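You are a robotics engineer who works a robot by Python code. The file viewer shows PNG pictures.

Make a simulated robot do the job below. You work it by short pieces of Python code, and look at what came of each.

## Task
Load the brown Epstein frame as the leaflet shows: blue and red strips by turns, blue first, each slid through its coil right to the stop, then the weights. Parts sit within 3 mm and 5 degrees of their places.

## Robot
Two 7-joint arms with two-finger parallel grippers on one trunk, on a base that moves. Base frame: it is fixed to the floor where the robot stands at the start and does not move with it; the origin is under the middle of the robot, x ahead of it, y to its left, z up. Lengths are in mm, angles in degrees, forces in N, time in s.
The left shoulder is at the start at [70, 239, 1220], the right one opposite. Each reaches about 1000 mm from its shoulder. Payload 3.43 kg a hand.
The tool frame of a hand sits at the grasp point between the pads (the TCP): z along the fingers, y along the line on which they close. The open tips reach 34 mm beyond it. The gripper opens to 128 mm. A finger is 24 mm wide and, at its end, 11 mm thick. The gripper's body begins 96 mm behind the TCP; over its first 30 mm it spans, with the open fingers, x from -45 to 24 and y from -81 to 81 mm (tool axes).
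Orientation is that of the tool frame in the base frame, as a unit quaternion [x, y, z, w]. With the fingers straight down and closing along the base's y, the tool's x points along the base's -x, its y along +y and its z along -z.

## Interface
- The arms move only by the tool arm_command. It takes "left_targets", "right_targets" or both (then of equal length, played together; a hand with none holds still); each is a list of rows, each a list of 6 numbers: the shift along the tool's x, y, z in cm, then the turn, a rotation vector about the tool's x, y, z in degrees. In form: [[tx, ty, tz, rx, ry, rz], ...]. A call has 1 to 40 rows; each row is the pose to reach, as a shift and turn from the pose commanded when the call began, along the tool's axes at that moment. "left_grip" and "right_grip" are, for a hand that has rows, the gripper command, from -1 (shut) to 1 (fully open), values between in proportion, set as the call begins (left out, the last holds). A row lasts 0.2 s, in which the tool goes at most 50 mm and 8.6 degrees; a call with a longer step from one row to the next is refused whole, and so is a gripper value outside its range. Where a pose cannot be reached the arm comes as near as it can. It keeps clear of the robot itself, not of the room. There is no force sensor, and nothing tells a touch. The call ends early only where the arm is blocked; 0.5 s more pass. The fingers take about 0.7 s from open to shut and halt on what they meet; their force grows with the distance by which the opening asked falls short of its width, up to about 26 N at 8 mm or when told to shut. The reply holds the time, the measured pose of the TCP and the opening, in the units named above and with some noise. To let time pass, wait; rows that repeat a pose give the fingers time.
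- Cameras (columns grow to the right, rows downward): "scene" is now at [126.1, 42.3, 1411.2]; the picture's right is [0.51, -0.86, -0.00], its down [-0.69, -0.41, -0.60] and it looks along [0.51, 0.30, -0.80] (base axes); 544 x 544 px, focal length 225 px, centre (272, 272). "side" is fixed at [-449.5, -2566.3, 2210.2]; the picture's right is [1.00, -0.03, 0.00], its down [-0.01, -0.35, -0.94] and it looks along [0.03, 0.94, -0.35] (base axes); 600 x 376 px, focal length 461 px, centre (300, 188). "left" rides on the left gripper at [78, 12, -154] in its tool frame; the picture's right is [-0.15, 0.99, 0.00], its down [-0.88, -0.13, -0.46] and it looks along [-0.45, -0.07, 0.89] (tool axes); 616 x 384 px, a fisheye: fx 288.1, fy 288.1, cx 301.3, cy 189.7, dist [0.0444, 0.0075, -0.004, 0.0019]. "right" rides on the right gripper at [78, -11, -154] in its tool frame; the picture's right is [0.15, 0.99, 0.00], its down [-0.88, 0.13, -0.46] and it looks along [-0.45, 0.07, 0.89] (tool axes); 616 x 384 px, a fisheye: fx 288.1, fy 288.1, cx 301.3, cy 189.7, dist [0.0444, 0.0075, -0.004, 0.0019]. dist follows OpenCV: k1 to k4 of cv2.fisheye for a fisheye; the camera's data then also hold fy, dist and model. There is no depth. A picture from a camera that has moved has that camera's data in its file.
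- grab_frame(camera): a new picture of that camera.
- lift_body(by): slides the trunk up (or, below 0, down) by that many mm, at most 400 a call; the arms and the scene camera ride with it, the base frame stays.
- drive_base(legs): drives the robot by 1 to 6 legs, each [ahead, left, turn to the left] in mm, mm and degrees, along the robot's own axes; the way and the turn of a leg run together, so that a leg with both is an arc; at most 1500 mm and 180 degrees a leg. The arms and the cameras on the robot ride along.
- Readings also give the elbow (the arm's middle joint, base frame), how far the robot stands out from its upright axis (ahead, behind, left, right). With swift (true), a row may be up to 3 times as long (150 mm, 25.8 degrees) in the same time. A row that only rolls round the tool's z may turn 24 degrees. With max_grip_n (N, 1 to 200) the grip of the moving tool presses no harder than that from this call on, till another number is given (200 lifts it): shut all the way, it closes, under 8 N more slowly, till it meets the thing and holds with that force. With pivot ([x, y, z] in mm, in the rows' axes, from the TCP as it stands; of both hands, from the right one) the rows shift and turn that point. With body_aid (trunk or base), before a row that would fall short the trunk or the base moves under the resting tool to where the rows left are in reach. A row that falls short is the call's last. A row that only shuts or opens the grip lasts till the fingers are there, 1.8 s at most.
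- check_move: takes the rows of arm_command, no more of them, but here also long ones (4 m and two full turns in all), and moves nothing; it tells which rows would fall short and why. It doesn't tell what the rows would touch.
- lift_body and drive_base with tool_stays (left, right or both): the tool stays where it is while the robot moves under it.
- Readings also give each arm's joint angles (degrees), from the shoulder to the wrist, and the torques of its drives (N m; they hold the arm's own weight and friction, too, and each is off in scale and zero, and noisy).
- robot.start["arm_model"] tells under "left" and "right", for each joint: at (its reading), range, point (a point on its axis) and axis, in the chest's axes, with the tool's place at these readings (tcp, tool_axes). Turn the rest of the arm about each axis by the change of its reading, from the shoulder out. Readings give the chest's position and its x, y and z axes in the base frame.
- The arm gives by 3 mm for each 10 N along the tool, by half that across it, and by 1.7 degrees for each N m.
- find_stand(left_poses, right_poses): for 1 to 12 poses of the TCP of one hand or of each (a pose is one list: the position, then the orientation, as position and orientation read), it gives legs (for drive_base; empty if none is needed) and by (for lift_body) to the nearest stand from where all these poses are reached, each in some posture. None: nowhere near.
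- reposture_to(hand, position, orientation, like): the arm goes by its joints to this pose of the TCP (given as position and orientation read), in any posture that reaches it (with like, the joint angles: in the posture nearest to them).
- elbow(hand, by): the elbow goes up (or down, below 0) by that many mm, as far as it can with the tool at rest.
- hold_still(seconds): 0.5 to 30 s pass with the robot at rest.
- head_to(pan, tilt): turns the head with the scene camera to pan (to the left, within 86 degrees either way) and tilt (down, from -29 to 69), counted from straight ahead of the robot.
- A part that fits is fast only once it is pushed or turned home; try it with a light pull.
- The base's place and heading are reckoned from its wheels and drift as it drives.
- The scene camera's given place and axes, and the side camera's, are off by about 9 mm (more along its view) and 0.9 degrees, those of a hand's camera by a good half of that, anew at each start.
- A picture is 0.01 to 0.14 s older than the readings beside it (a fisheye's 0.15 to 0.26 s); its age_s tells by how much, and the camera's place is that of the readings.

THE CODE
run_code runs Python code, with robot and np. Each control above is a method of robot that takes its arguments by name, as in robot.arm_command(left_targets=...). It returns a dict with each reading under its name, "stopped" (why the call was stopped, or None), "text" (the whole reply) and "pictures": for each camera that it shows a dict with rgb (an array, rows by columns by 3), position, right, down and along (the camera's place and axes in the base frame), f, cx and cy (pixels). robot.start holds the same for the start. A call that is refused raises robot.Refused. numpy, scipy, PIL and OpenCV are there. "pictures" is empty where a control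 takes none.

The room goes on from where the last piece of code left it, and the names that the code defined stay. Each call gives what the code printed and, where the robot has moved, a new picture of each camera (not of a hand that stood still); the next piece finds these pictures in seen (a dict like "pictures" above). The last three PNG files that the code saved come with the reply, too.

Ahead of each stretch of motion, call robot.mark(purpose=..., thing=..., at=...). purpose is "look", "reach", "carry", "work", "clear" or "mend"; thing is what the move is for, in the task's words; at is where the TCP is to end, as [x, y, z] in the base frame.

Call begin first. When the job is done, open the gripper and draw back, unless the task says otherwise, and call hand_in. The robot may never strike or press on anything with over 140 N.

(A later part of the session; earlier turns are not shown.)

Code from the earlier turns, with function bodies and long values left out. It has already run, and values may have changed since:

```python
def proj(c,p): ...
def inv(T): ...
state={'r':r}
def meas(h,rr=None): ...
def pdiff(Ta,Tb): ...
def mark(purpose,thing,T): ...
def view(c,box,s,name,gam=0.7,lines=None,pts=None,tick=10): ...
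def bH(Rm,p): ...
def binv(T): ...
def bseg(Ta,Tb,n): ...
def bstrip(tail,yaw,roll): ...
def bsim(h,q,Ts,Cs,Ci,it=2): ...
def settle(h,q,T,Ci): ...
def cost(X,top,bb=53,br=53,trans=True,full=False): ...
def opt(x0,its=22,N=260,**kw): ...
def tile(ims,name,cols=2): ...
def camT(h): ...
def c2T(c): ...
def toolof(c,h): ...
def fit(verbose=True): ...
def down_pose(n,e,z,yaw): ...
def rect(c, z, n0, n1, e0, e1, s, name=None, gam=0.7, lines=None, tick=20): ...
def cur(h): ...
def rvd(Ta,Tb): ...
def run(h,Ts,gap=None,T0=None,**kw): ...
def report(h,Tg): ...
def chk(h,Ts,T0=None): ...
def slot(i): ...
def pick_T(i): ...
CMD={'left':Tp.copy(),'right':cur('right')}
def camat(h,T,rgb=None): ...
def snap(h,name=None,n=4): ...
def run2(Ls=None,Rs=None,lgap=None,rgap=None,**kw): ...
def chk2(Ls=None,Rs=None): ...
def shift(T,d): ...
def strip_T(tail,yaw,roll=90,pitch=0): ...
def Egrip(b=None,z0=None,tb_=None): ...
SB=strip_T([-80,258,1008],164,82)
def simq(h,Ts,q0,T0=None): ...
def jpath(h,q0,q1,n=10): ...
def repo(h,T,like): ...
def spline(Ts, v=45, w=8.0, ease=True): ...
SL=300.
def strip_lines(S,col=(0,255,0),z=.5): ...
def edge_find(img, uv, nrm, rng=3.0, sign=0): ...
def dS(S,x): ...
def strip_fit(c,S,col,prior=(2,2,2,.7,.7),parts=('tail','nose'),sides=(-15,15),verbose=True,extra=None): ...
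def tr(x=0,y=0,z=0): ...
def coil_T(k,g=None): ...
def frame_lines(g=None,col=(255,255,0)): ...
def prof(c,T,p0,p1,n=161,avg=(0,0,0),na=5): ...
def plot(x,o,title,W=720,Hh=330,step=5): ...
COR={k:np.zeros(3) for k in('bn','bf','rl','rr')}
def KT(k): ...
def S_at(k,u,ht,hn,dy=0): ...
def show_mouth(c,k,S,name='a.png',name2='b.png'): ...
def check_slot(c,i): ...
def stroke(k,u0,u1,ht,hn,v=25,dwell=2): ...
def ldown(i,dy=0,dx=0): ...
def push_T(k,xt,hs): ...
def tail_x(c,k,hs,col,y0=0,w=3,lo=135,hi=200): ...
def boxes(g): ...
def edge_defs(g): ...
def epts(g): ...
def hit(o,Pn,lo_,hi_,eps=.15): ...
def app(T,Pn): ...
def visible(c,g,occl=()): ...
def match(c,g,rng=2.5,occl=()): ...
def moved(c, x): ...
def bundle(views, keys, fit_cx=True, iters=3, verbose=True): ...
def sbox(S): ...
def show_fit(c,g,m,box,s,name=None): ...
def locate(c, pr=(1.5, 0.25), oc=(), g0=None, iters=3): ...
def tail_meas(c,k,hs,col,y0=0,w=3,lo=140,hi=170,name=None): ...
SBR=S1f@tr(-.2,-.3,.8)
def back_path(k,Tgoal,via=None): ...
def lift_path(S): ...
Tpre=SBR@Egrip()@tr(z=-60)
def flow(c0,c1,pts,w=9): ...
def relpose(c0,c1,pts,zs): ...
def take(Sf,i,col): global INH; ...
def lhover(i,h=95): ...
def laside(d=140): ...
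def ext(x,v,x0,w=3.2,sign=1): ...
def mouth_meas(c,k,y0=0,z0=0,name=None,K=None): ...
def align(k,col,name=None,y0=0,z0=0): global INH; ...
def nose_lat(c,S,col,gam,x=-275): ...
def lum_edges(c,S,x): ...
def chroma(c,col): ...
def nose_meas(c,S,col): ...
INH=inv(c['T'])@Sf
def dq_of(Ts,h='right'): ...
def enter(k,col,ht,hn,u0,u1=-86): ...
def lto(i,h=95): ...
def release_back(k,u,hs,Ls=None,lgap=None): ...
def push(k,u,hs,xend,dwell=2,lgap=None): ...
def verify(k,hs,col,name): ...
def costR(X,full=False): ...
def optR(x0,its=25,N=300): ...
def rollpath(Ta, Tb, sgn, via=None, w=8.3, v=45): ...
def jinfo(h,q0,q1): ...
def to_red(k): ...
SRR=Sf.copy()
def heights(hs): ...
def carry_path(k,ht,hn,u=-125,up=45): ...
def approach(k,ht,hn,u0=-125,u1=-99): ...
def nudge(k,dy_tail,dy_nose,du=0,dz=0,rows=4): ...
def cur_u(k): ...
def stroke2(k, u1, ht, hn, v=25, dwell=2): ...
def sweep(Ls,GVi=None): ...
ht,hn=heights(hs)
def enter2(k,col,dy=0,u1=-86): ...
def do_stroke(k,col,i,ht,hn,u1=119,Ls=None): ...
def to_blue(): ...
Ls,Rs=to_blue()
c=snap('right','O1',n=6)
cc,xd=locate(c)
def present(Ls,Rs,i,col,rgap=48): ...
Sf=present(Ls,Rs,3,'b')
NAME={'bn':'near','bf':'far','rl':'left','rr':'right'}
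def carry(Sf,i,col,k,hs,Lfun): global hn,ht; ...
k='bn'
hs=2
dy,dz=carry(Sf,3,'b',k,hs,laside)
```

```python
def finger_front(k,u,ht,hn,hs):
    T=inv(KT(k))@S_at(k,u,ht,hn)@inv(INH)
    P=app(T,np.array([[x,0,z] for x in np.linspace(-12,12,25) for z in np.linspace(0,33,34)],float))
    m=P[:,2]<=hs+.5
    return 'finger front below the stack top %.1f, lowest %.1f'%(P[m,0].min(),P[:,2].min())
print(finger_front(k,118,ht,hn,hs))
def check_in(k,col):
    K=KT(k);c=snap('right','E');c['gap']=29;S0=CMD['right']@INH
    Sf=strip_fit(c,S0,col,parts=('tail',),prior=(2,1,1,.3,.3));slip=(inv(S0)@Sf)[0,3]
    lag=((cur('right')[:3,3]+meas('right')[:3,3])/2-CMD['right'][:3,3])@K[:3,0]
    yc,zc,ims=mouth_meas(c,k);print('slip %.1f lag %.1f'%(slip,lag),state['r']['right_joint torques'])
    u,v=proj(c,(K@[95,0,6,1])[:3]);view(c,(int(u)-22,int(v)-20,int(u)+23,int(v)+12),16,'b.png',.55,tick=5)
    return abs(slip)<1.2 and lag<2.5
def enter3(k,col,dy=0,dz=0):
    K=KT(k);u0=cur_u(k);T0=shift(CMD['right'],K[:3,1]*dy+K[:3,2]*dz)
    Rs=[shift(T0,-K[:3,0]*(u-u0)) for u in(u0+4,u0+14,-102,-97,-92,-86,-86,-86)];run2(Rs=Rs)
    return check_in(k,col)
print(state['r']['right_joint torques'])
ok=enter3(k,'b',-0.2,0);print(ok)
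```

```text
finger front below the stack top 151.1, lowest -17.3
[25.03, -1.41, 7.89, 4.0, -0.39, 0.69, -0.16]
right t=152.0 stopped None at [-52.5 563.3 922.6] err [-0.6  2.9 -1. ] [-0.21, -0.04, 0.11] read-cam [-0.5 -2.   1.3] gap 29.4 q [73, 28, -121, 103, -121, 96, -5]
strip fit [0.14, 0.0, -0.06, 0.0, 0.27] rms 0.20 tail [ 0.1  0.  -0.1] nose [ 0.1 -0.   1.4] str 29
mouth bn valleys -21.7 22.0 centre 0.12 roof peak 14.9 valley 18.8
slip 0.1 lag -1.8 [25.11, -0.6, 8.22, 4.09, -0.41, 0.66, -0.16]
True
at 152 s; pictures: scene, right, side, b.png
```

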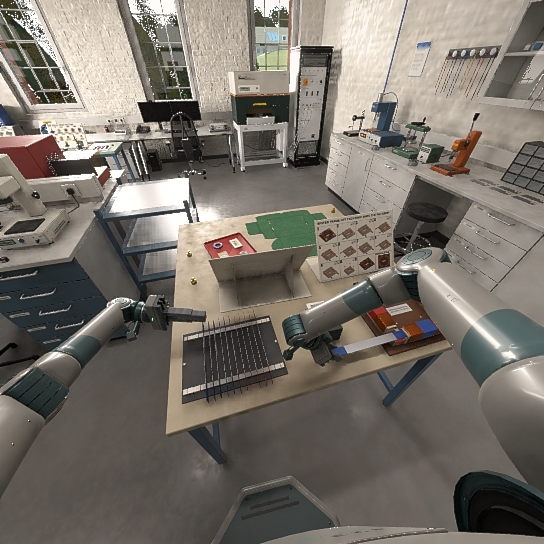

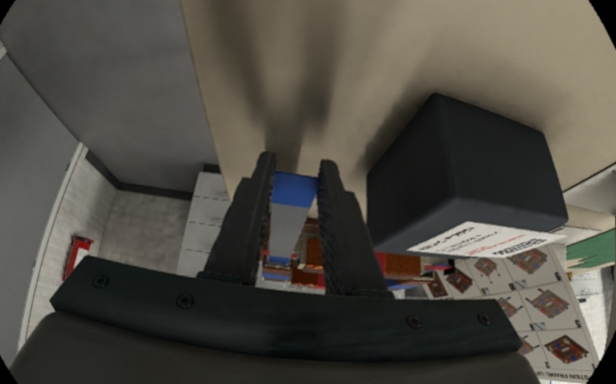

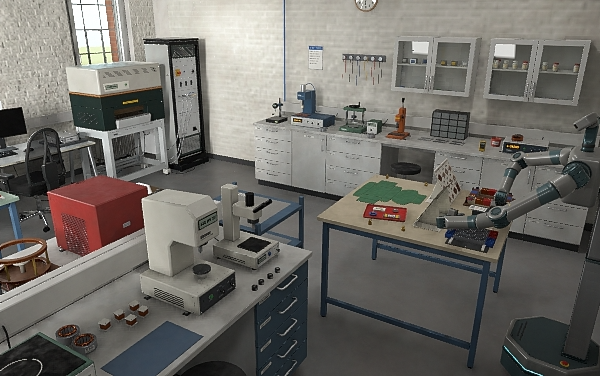

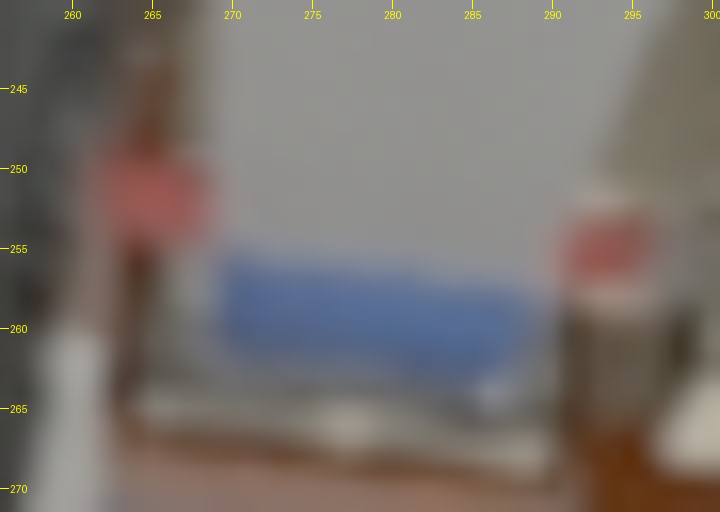

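```python
Ls=lto(4);print(len(Ls),len(stroke2(k,117.5,ht,hn)))
Ls=[CMD['left']]*2+Ls+[Ls[-1]]*1
sl,xd=do_stroke(k,'b',3,ht,hn,117.5,Ls=Ls)
cl=snap('left','L4');print(check_slot(cl,4))
```

```text
12 12
left t=156.2 stopped None at [-163.4  130.4 1006.9] err [-0.1  1.2  1.9] [0.08, -0.03, -0.04] read-cam [ 0.8 -0.4 -0.7] gap 12.2 q [73, 35, -96, 104, 72, -79, 76]
right t=156.2 stopped None at [-48.9 765.4 925.4] err [-0.8  1.5  2.2] [-0.31, -0.0, -0.15] read-cam [-0.6 -2.  -1.3] gap 29.4 q [76, 49, -124, 101, -131, 84, -23]
strip fit [-1.18, -0.0, -0.43, -0.07, 0.07] rms 0.19 tail [-1.2 -0.  -0.4] nose [-1.2  0.4 -0.1] str 26
slip [-1.2 -0.  -0.4]
locate 106 med 0.24 [-0.93, -1.09, 0.55, 0.08, -0.29, -0.09]
real tail [179.4  -1.    5.3] nose [-120.6   -0.2    8.5] [22.36, 0.65, 8.25, 2.44, -0.69, 0.5, -0.22]
slot 4 top edge y [-1.4 -1.4 -1.6] expected lean -0.1 paint edge -0.8
(np.float64(-1.4678848045402348), np.float64(-0.75))
at 156 s; pictures: scene, right, left, side, a.png
```

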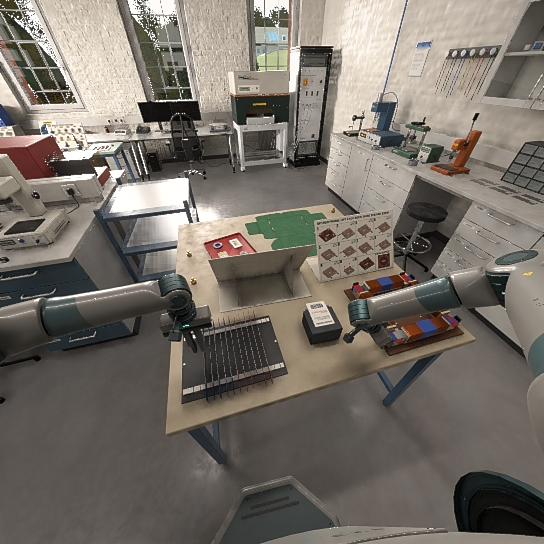

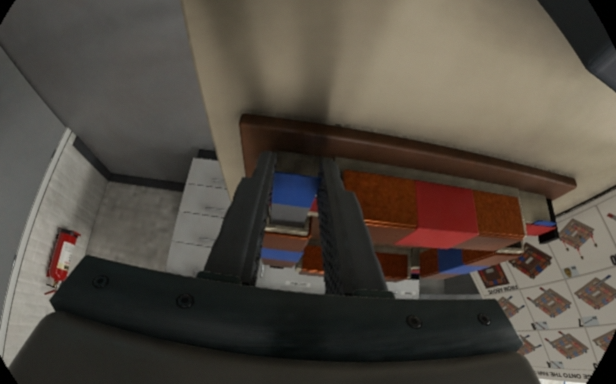

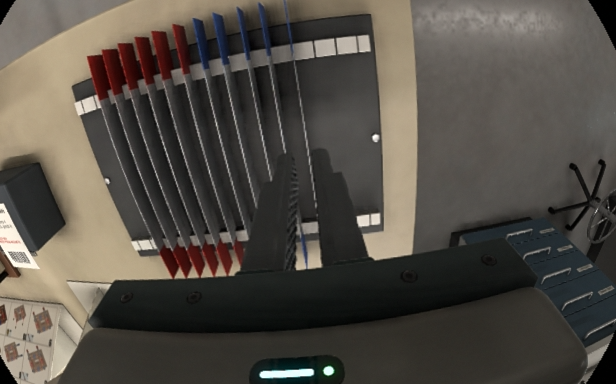

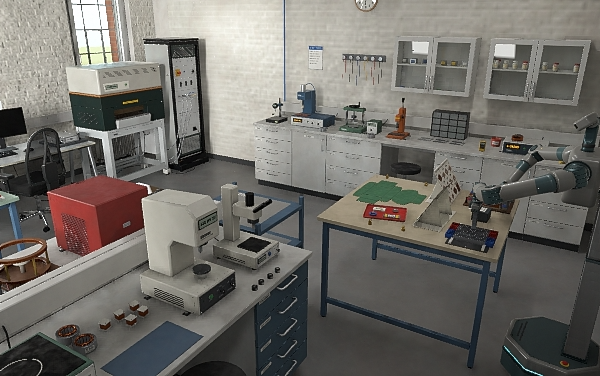

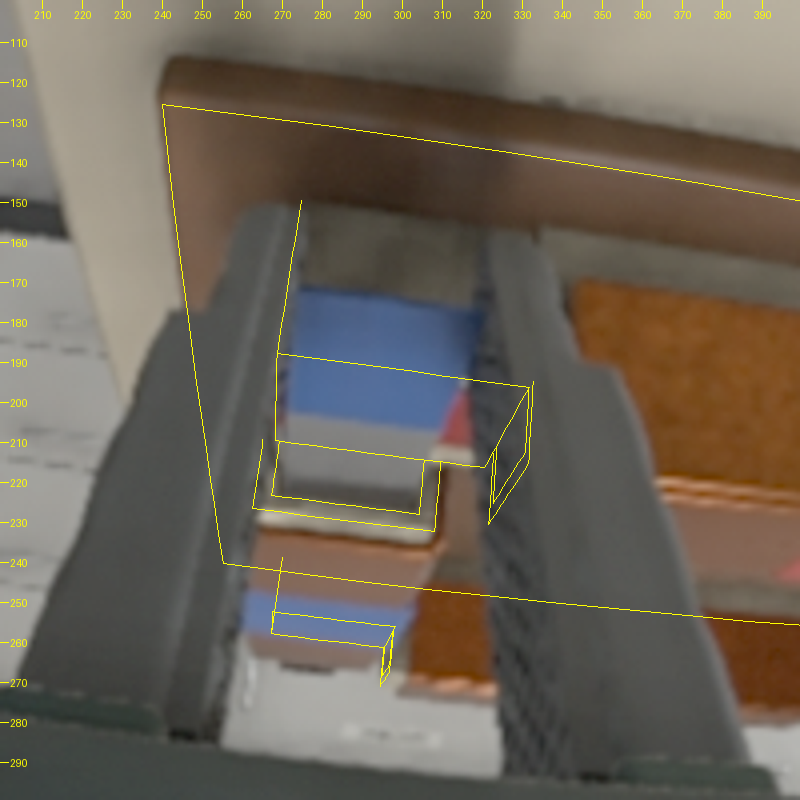

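```python
def finish(k,col,i,hs,xd,nxt,dyl=0):
    off=-(coil_T(k)[:3,0]@xd[:3]);COR[k][0]=off-.3;u=cur_u(k);print('COR x',COR[k][0],'u',u)
    mark('work','%s strip %d to its stop'%('blue' if col=='b' else 'red',i),push_T(k,144,hs))
    release_back(k,u,hs,Ls=ldown(nxt,dyl) if nxt else None)
    push(k,u,hs,144,lgap=0 if nxt else None)
    print('left gap',state['r']['left_finger_gap'])
    return verify(k,hs,col,'V%d'%i)
xe=finish(k,'b',3,hs,xd,4)
```

```text
COR x -1.4016512063312705 u 119.08914467406635
left t=157.6 stopped None at [-163.9  129.7  908.2] err [-0.6  0.5 -1.8] [0.01, -0.19, -0.15] read-cam [ 1.2 -0.8  1.1] gap 12.2 q [65, 32, -99, 94, 66, -71, 72]
right t=157.6 stopped None at [-49.1 734.9 936.2] err [-0.4  0.3  1. ] [0.18, -0.12, -0.12] read-cam [ 1.3 -1.7 -0. ] gap 41.2 q [76, 47, -123, 104, -130, 87, -21]
left t=159.7 stopped None at [-162.3  129.5  910.7] err [0.9 0.3 0.7] [0.21, -0.17, -0.02] read-cam [-0.6  0.4  0.6] gap 0.0 q [65, 32, -99, 94, 66, -71, 73]
right t=159.7 stopped None at [-48.3 777.1 936.2] err [-0.4  0.5  1. ] [-0.03, -0.26, -0.03] read-cam [-0.2 -1.2 -0.6] gap 12.1 q [77, 51, -124, 101, -131, 83, -25]
left gap 0.0
locate 122 med 0.28 [-1.86, -3.25, -0.24, 0.36, -0.44, -0.14]
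TAIL bn 151.5 torques [21.53, 3.38, 7.43, 0.4, -0.92, 0.72, -0.23]
at 160 s; pictures: scene, right, left, side, b.png, a.png
```

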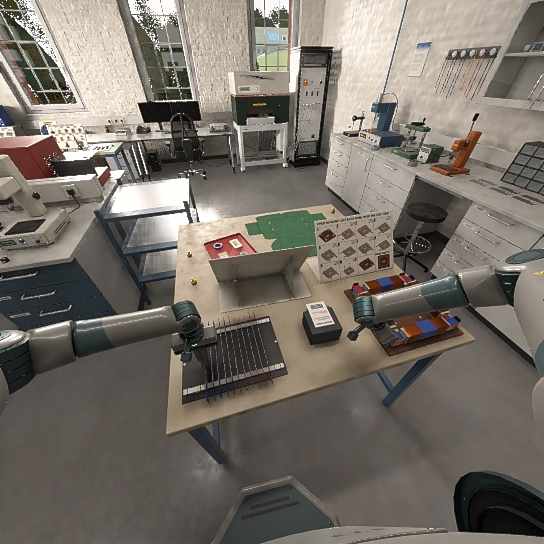

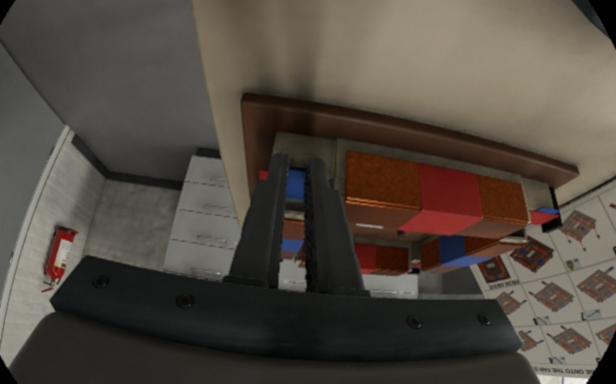

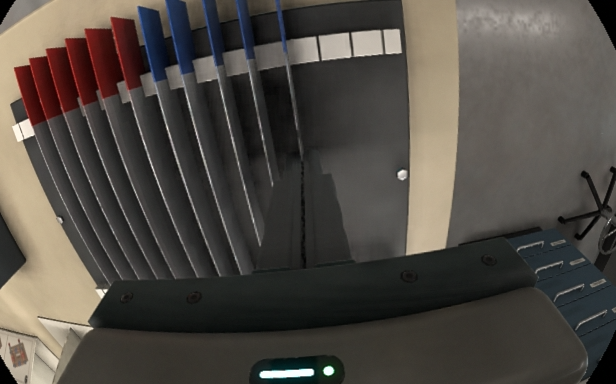

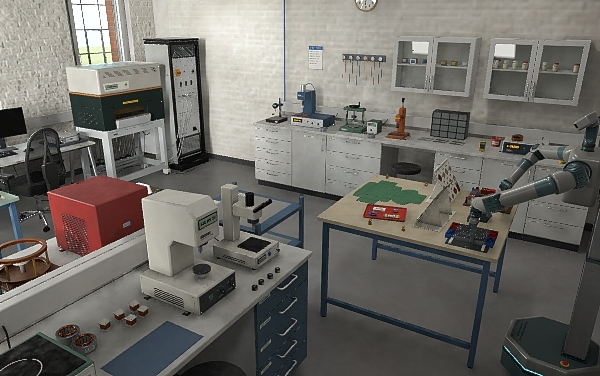

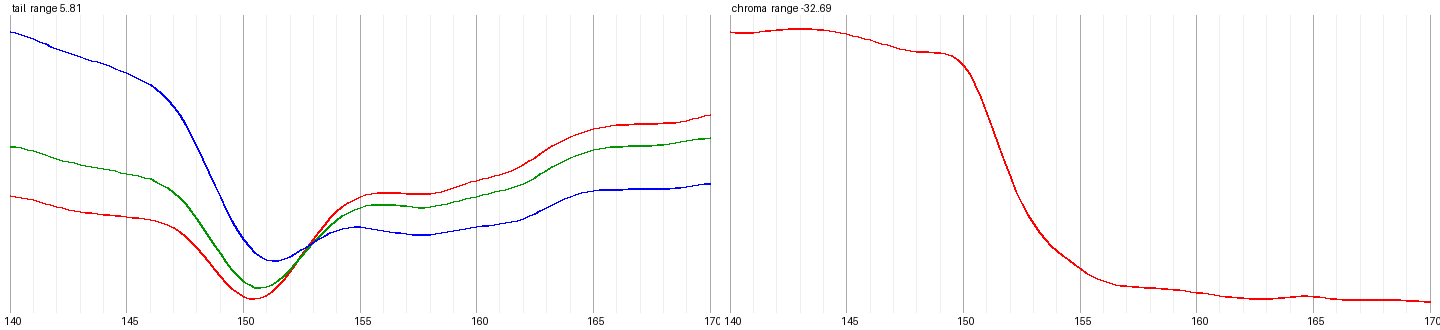

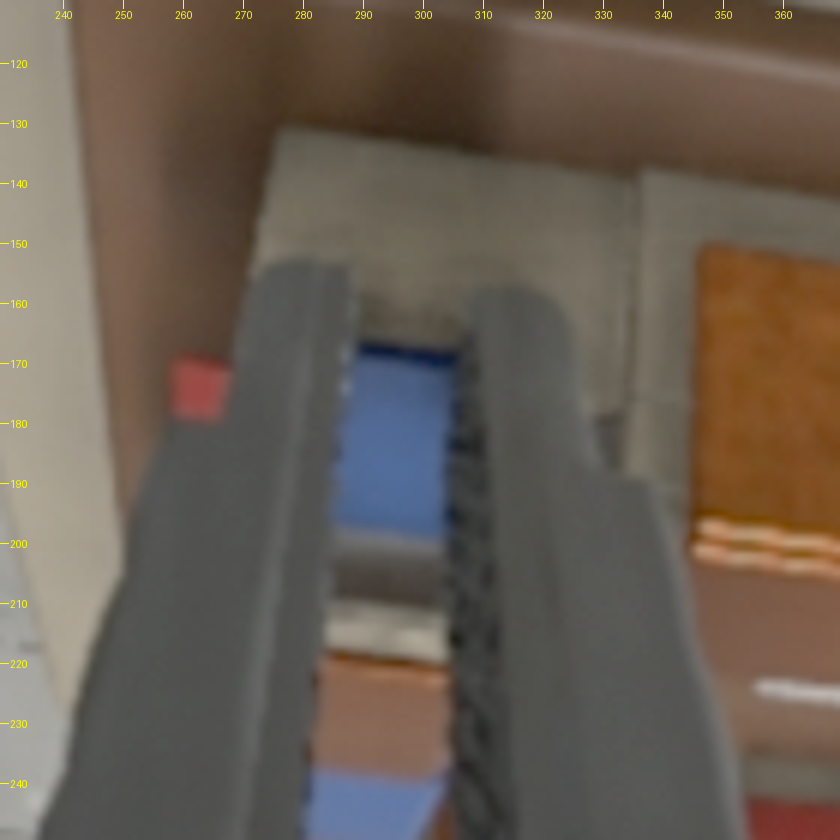

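```python
mark('reach','tail of blue strip 4',SB@Egrip())
Rs=back_path('bn',Tpre);Ls=lift_path(SB);print(len(Rs),len(Ls),simq('right',Rs,state['r']['right_joint angles']))
Sf=present(Ls,Rs,4,'b')
```

```text
14 13 (array([  84.,    3., -120.,  129., -142.,   99.,  -32.]), 12, np.float64(0.0), array([ -59.,  509., 1377.]))
left t=164.0 stopped None at [-211.9  268.5 1013.7] err [0.7 1.3 1.8] [0.13, -0.16, 0.14] read-cam [-2.1 -1.3  0. ] gap 0.0 q [44, 22, -58, 56, 135, -72, -13]
right t=164.0 stopped None at [ -44.8  253.7 1069.9] err [-2.  -0.5 -2.6] [-0.18, -0.06, 0.12] read-cam [ 1.4 -1.   0.7] gap 48.3 q [84, 2, -119, 130, -142, 99, -32]
strip fit [-1.14, 5.78, 1.18, 0.47, -0.4] rms 0.10 tail [-1.1  5.8  1.2] nose [-1.1  3.3 -0.9] str 41
strip fit [0.13, 0.03, 0.09, 0.01, -0.02] rms 0.10 tail [0.1 0.  0.1] nose [ 0.1 -0.   0. ] str 41
from nominal [-1.   5.8  1.3] [-0.1 -0.3  0.5]
at 164 s; pictures: scene, right, left, side, a.png
```

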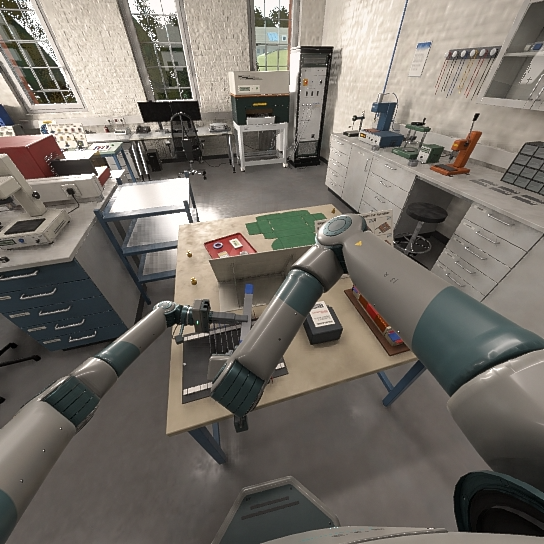

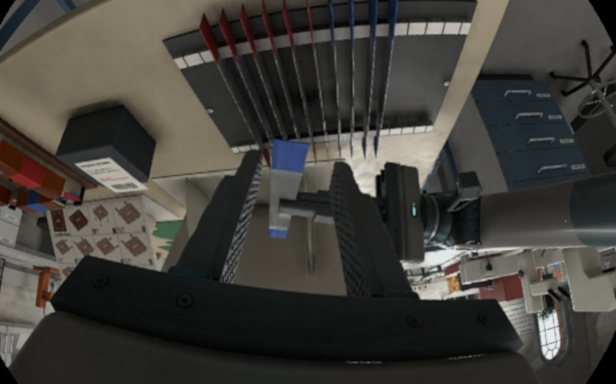

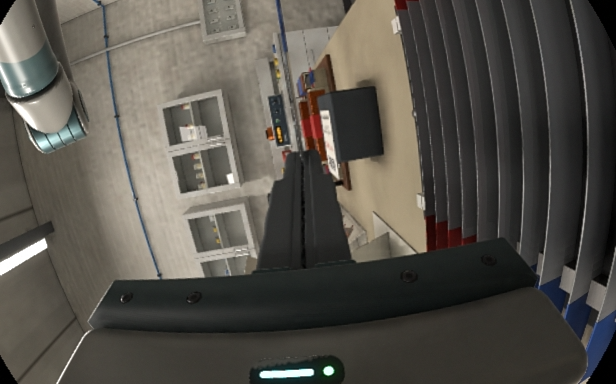

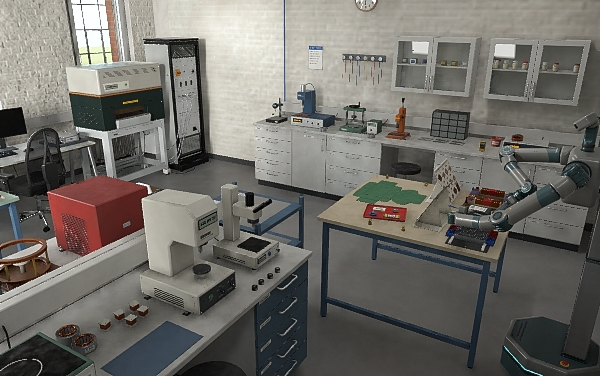

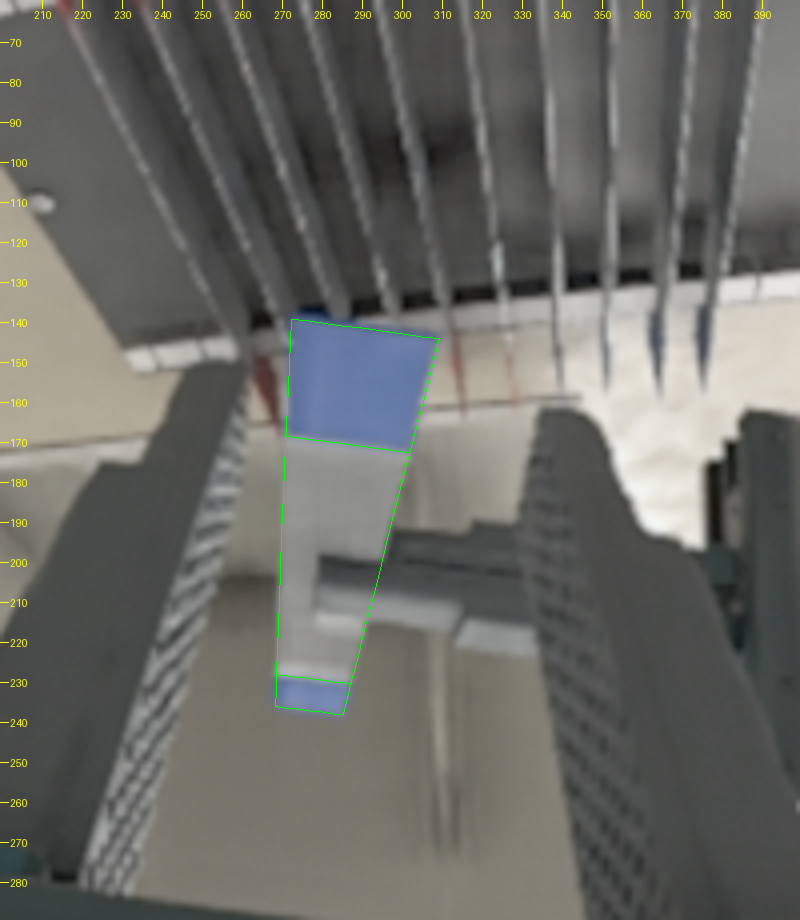

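```python
k='bf';hs=2
print(COR[k])
dy,dz=carry(Sf@tr(z=1),4,'b',k,hs,laside);print(dy,dz)
print(finger_front(k,118,ht,hn,hs))
```

```text
[-3.   1.3 -0.4]
right t=165.1 stopped None at [ -79.4  264.5 1027.8] err [-0.   0.1  0.8] [0.07, 0.23, -0.07] read-cam [ 0.6 -1.5 -0.4] gap 48.3 q [83, 5, -123, 123, -147, 92, -35]
right t=165.6 stopped None at [ -79.4  264.4 1027.8] err [-0.   0.   0.8] [0.09, 0.16, -0.04] read-cam [ 0.5 -1.6 -0.4] gap 28.9 q [83, 5, -123, 123, -147, 92, -36]
left t=166.2 stopped None at [-212.2  268.4 1013.4] err [0.4 1.2 1.5] [0.2, -0.24, 0.12] read-cam [-2.2 -1.4 -0. ] gap 12.0 q [44, 22, -58, 56, 136, -72, -13]
strip fit [-0.6, -0.04, -1.47, 0.16, -0.25] rms 0.24 tail [-0.6 -0.  -1.5] nose [-0.6 -0.9 -2.8] str 35
[[ -75.  282. 1008. -364.  362. 1005.]
 [-115.  325.  997. -376.  473.  991.]
 [-160.  362.  988. -375.  571.  980.]
 [-205.  398.  978. -359.  656.  971.]
 [-250.  435.  968. -333.  723.  964.]
 [-295.  471.  958. -302.  771.  960.]
 [-301.  501.  912. -296.  801.  914.]
 [-301.  521.  912. -296.  821.  914.]
 [-301.  525.  912. -296.  825.  914.]]
left t=170.8 stopped None at [-251.4  135.1 1031.1] err [-0.6  1.2 -0.2] [0.11, -0.23, 0.11] read-cam [-0.7 -0.8  0.8] gap 12.0 q [48, 28, -55, 44, 138, -88, -18]
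right t=170.8 stopped None at [-299.4  524.7  928.4] err [1.6 0.4 0.2] [-0.08, 0.06, -0.23] read-cam [-0.7 -0.7  0.2] gap 28.9 q [70, 4, -112, 40, -117, 86, -46]
strip fit [-0.08, -0.01, -0.16, 0.04, -0.04] rms 0.24 tail [-0.1 -0.  -0.2] nose [-0.1 -0.2 -0.4] str 33
nose centre 0.04 width 30.4
mouth bf valleys -22.9 19.9 centre -1.47 roof peak 14.8 valley 18.7
nose in coil frame [124.9  -0.2   7.1] -> off centre 1.29, underside height 7.28
-1.4922773749819336 -0.6771336159533519
finger front below the stack top 154.1, lowest -11.6
at 171 s; pictures: scene, right, left, side, a.png
```

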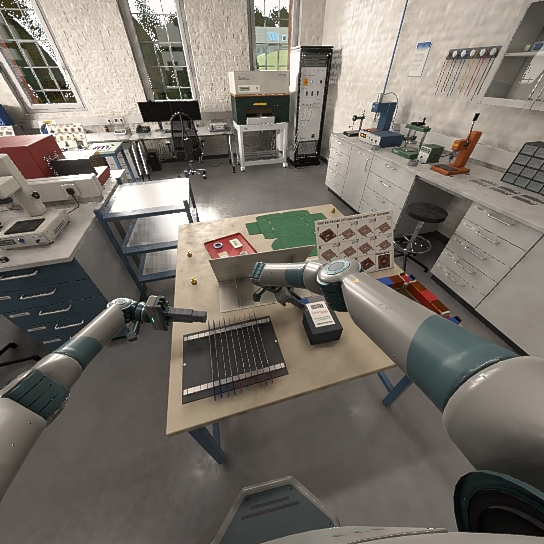

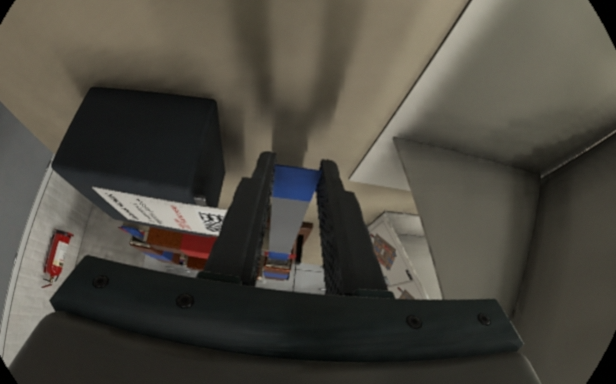

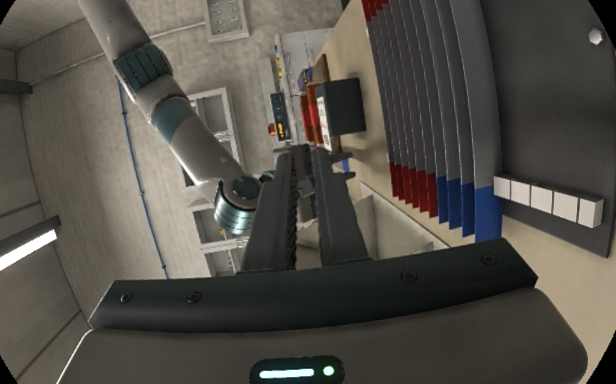

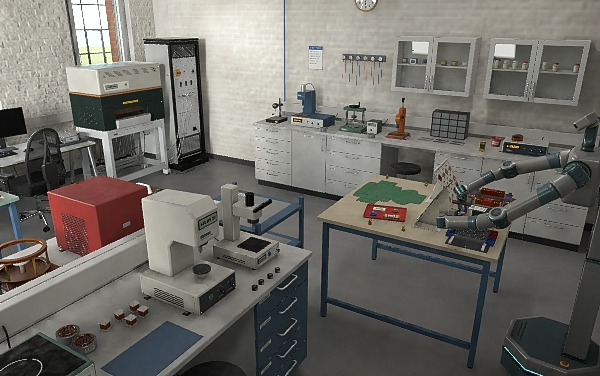

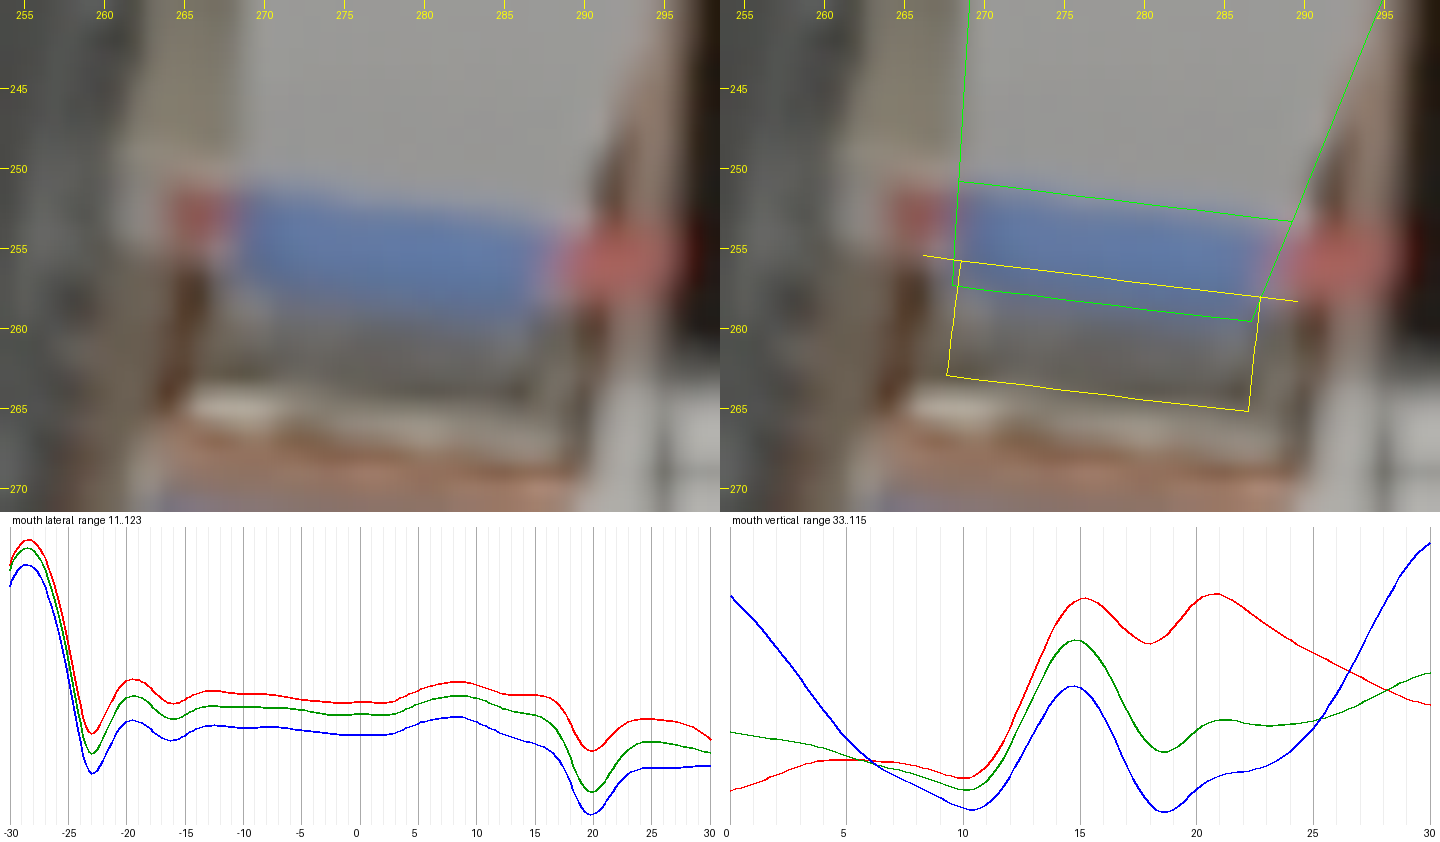

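```python
COR[k][1]+=-1.1;COR[k][2]+=-.3
approach(k,ht,hn)
dy,dz=align(k,'b','A4b');print(dy,dz)
```

```text
right t=172.1 stopped None at [-302.5  553.2  927.7] err [-0.8  2.9 -0.4] [-0.08, -0.0, -0.06] read-cam [ 2.  -2.2  0.1] gap 28.9 q [71, 6, -112, 41, -117, 84, -47]
strip fit [0.31, 0.02, 0.06, -0.01, 0.01] rms 0.24 tail [0.3 0.  0.1] nose [0.3 0.  0.1] str 34
nose centre -0.06 width 29.9
mouth bf valleys -20.5 22.2 centre 0.87 roof peak 15.4 valley 19.1
nose in coil frame [99.3  0.   7.6] -> off centre -0.85, underside height 7.22
0.9016348090009589 -0.15408589044023913
at 172 s; pictures: scene, right, side, a.png
```

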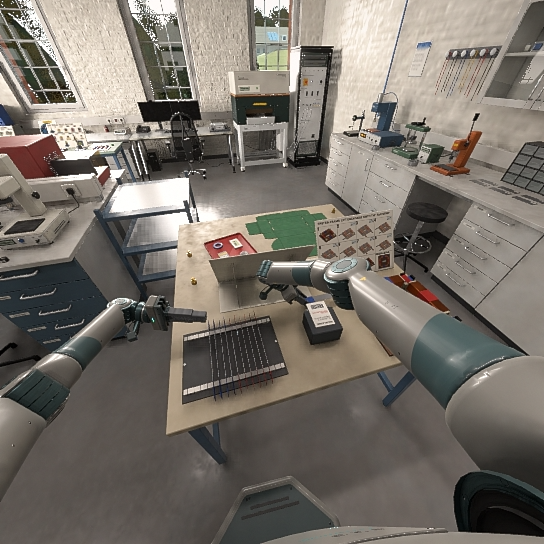

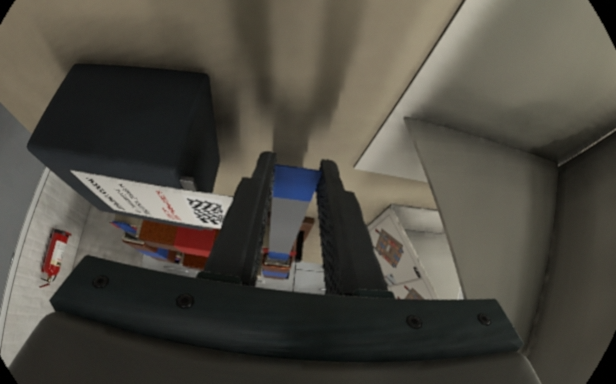

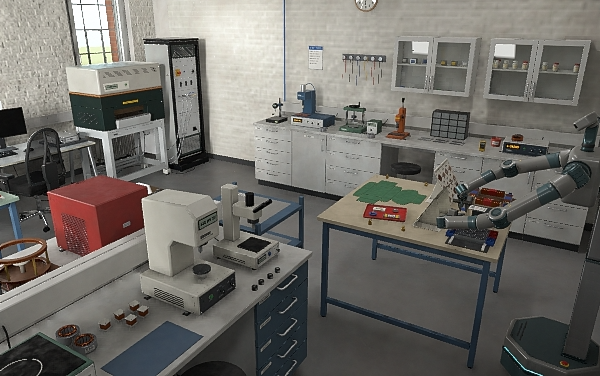

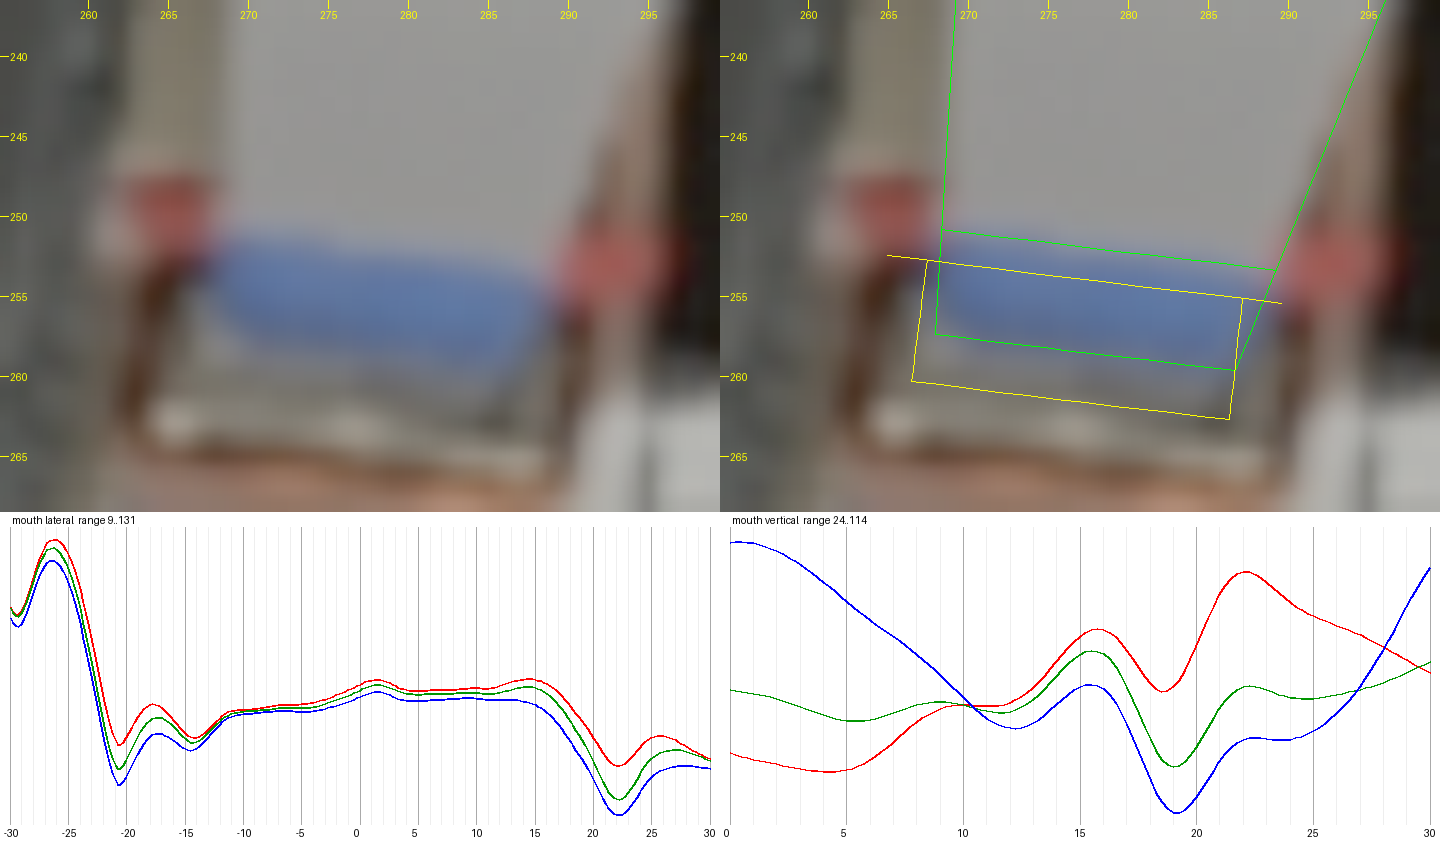

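```python
print(state['r']['right_joint torques'])
ok=enter2(k,'b',0.4);print(ok)
COR[k][1]+=.9
```

```text
[32.24, -2.69, 5.98, 0.09, -0.99, 0.27, -0.12]
right t=173.4 stopped None at [-301.5  566.2  928. ] err [-0.4  2.7 -0.1] [-0.12, -0.01, -0.15] read-cam [-0.8 -2.3  0.1] gap 28.9 q [71, 7, -112, 42, -117, 84, -47]
strip fit [0.17, -0.02, -0.18, 0.04, 0.39] rms 0.21 tail [ 0.2 -0.  -0.2] nose [ 0.2 -0.2  1.9] str 33
mouth bf valleys -21.2 21.3 centre 0.03 roof peak 16.2 valley 19.3
slip 0.2 lag -1.5 [31.91, -2.98, 6.28, -0.54, -0.86, 0.21, -0.25]
True
at 173 s; pictures: scene, right, side, b.png
```

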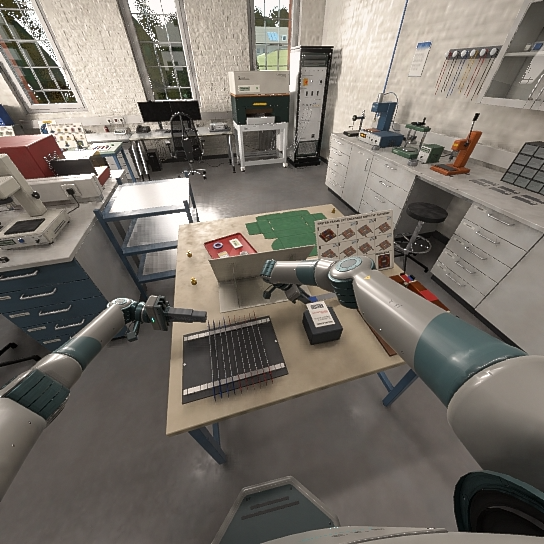

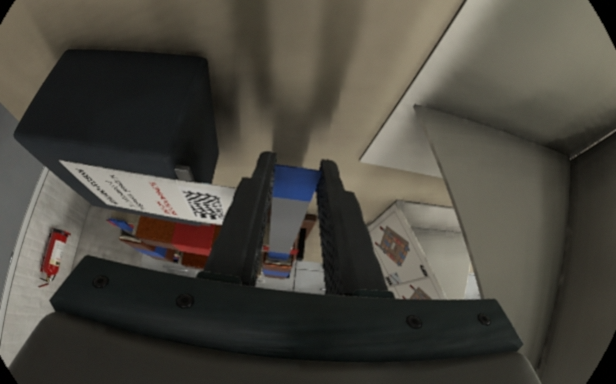

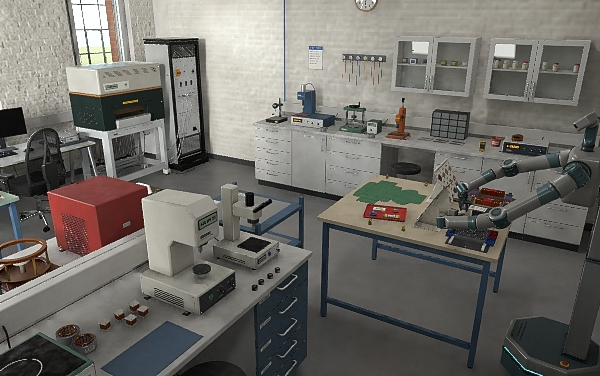

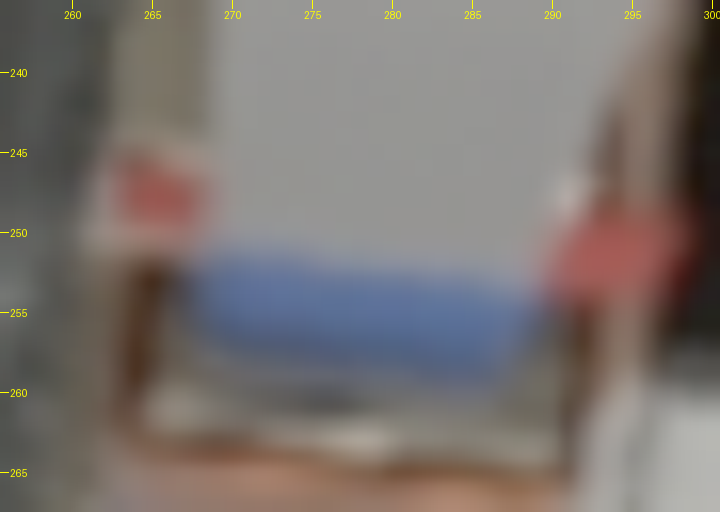

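```python
COR[k][0]=-2
Ls=lto(14);print(len(Ls))
Ls=[CMD['left']]*3+Ls+[Ls[-1]]*1
sl,xd=do_stroke(k,'b',4,ht,hn,118.5,Ls=Ls)
cl=snap('left','L14');print(check_slot(cl,14))
```

```text
12
left t=177.8 stopped None at [-159.6  339.9 1005.5] err [-0.   0.7  0.5] [0.04, -0.35, -0.08] read-cam [-1.   1.7  1.2] gap 12.0 q [76, 8, -100, 85, 77, -77, 84]
right t=177.8 stopped None at [-297.   768.6  928. ] err [ 0.   1.6 -0.1] [-0.18, -0.02, -0.1] read-cam [ 1.  -0.7  0.6] gap 28.9 q [71, 21, -112, 37, -117, 72, -61]
strip fit [-0.46, -0.01, -0.35, 0.03, 0.27] rms 0.22 tail [-0.5 -0.  -0.3] nose [-0.5 -0.2  1.1] str 26
slip [-0.5 -0.  -0.3]
locate 126 med 0.31 [-1.42, -2.11, 0.29, 0.09, -0.06, -0.18]
real tail [181.1  -0.2   4.3] nose [-118.8    0.5    8.6] [32.59, 0.69, 5.3, -1.37, -1.08, 0.14, -0.17]
slot 14 top edge y [-1.5 -1.6 -1.7] expected lean -1.0 paint edge -1.2
(np.float64(-1.60493960774553), np.float64(-1.25))
at 178 s; pictures: scene, right, left, side, a.png
```

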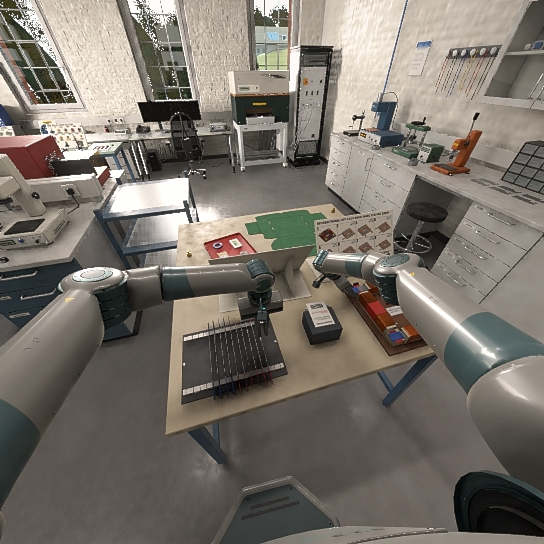

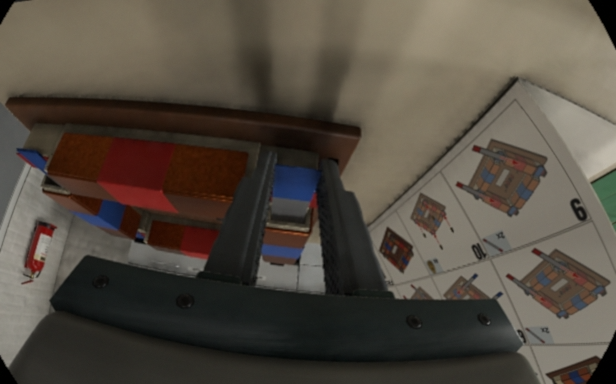

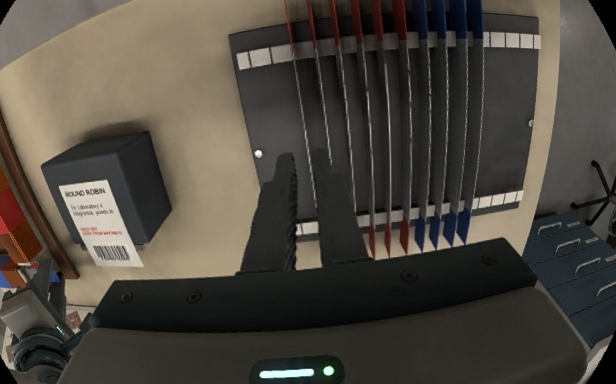

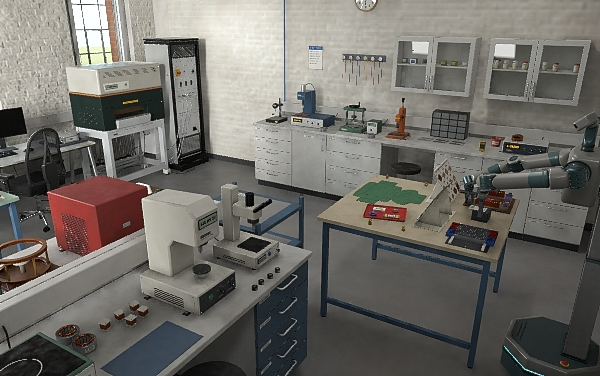

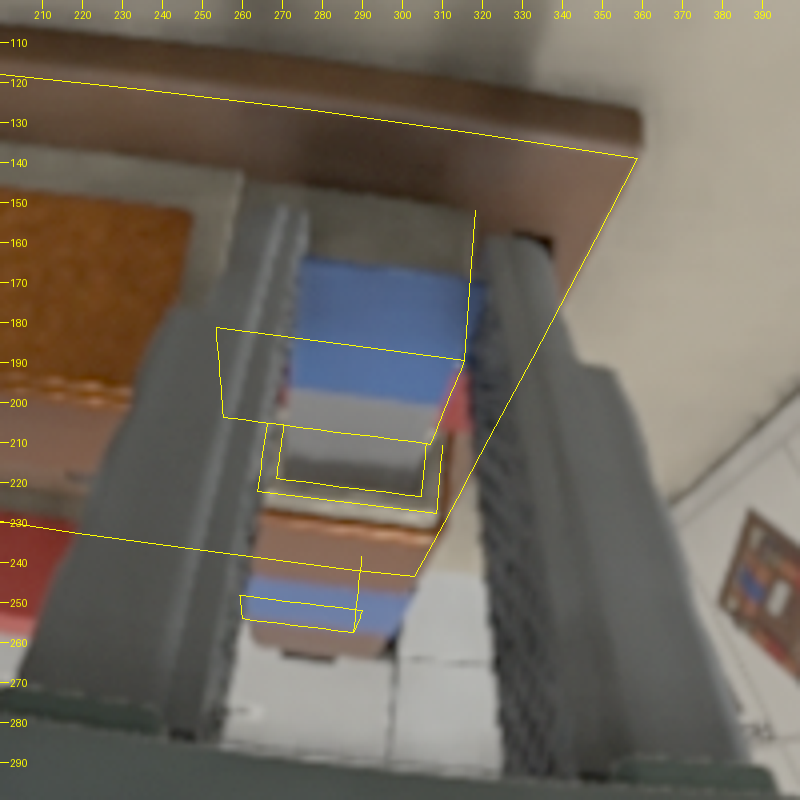

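```python
xe=finish(k,'b',4,hs,xd,14)
```

```text
COR x -2.4362986402091513 u 118.05449724019087
left t=180.1 stopped None at [-160.2  339.9  911.5] err [-0.6  0.7  1.5] [0.03, 0.04, -0.08] read-cam [-0.1  0.2  0. ] gap 12.0 q [69, 5, -104, 75, 72, -70, 80]
right t=180.1 stopped None at [-298.1  741.2  934.1] err [-0.5  2.2 -0.3] [-0.2, -0.08, -0.26] read-cam [ 1.  -1.6  1.6] gap 41.0 q [72, 21, -112, 42, -117, 75, -58]
left t=182.2 stopped None at [-159.8  339.2  910.5] err [-0.2  0.   0.5] [0.15, 0.08, 0.04] read-cam [-1.   0.7  1.8] gap 0.0 q [69, 5, -104, 75, 72, -70, 80]
right t=182.2 stopped None at [-297.6  780.   934.3] err [-0.8 -2.  -0.1] [-0.42, -0.18, -0.32] read-cam [-0.8 -1.   0.4] gap 12.1 q [71, 22, -112, 36, -116, 71, -63]
left gap 0.0
locate 136 med 0.26 [-1.86, -5.81, 0.44, -0.02, -0.16, -0.24]
TAIL bf 151.5 torques [30.95, 2.32, 5.06, -3.14, -1.31, 0.04, -0.25]
at 182 s; pictures: scene, right, left, side, b.png, a.png
```

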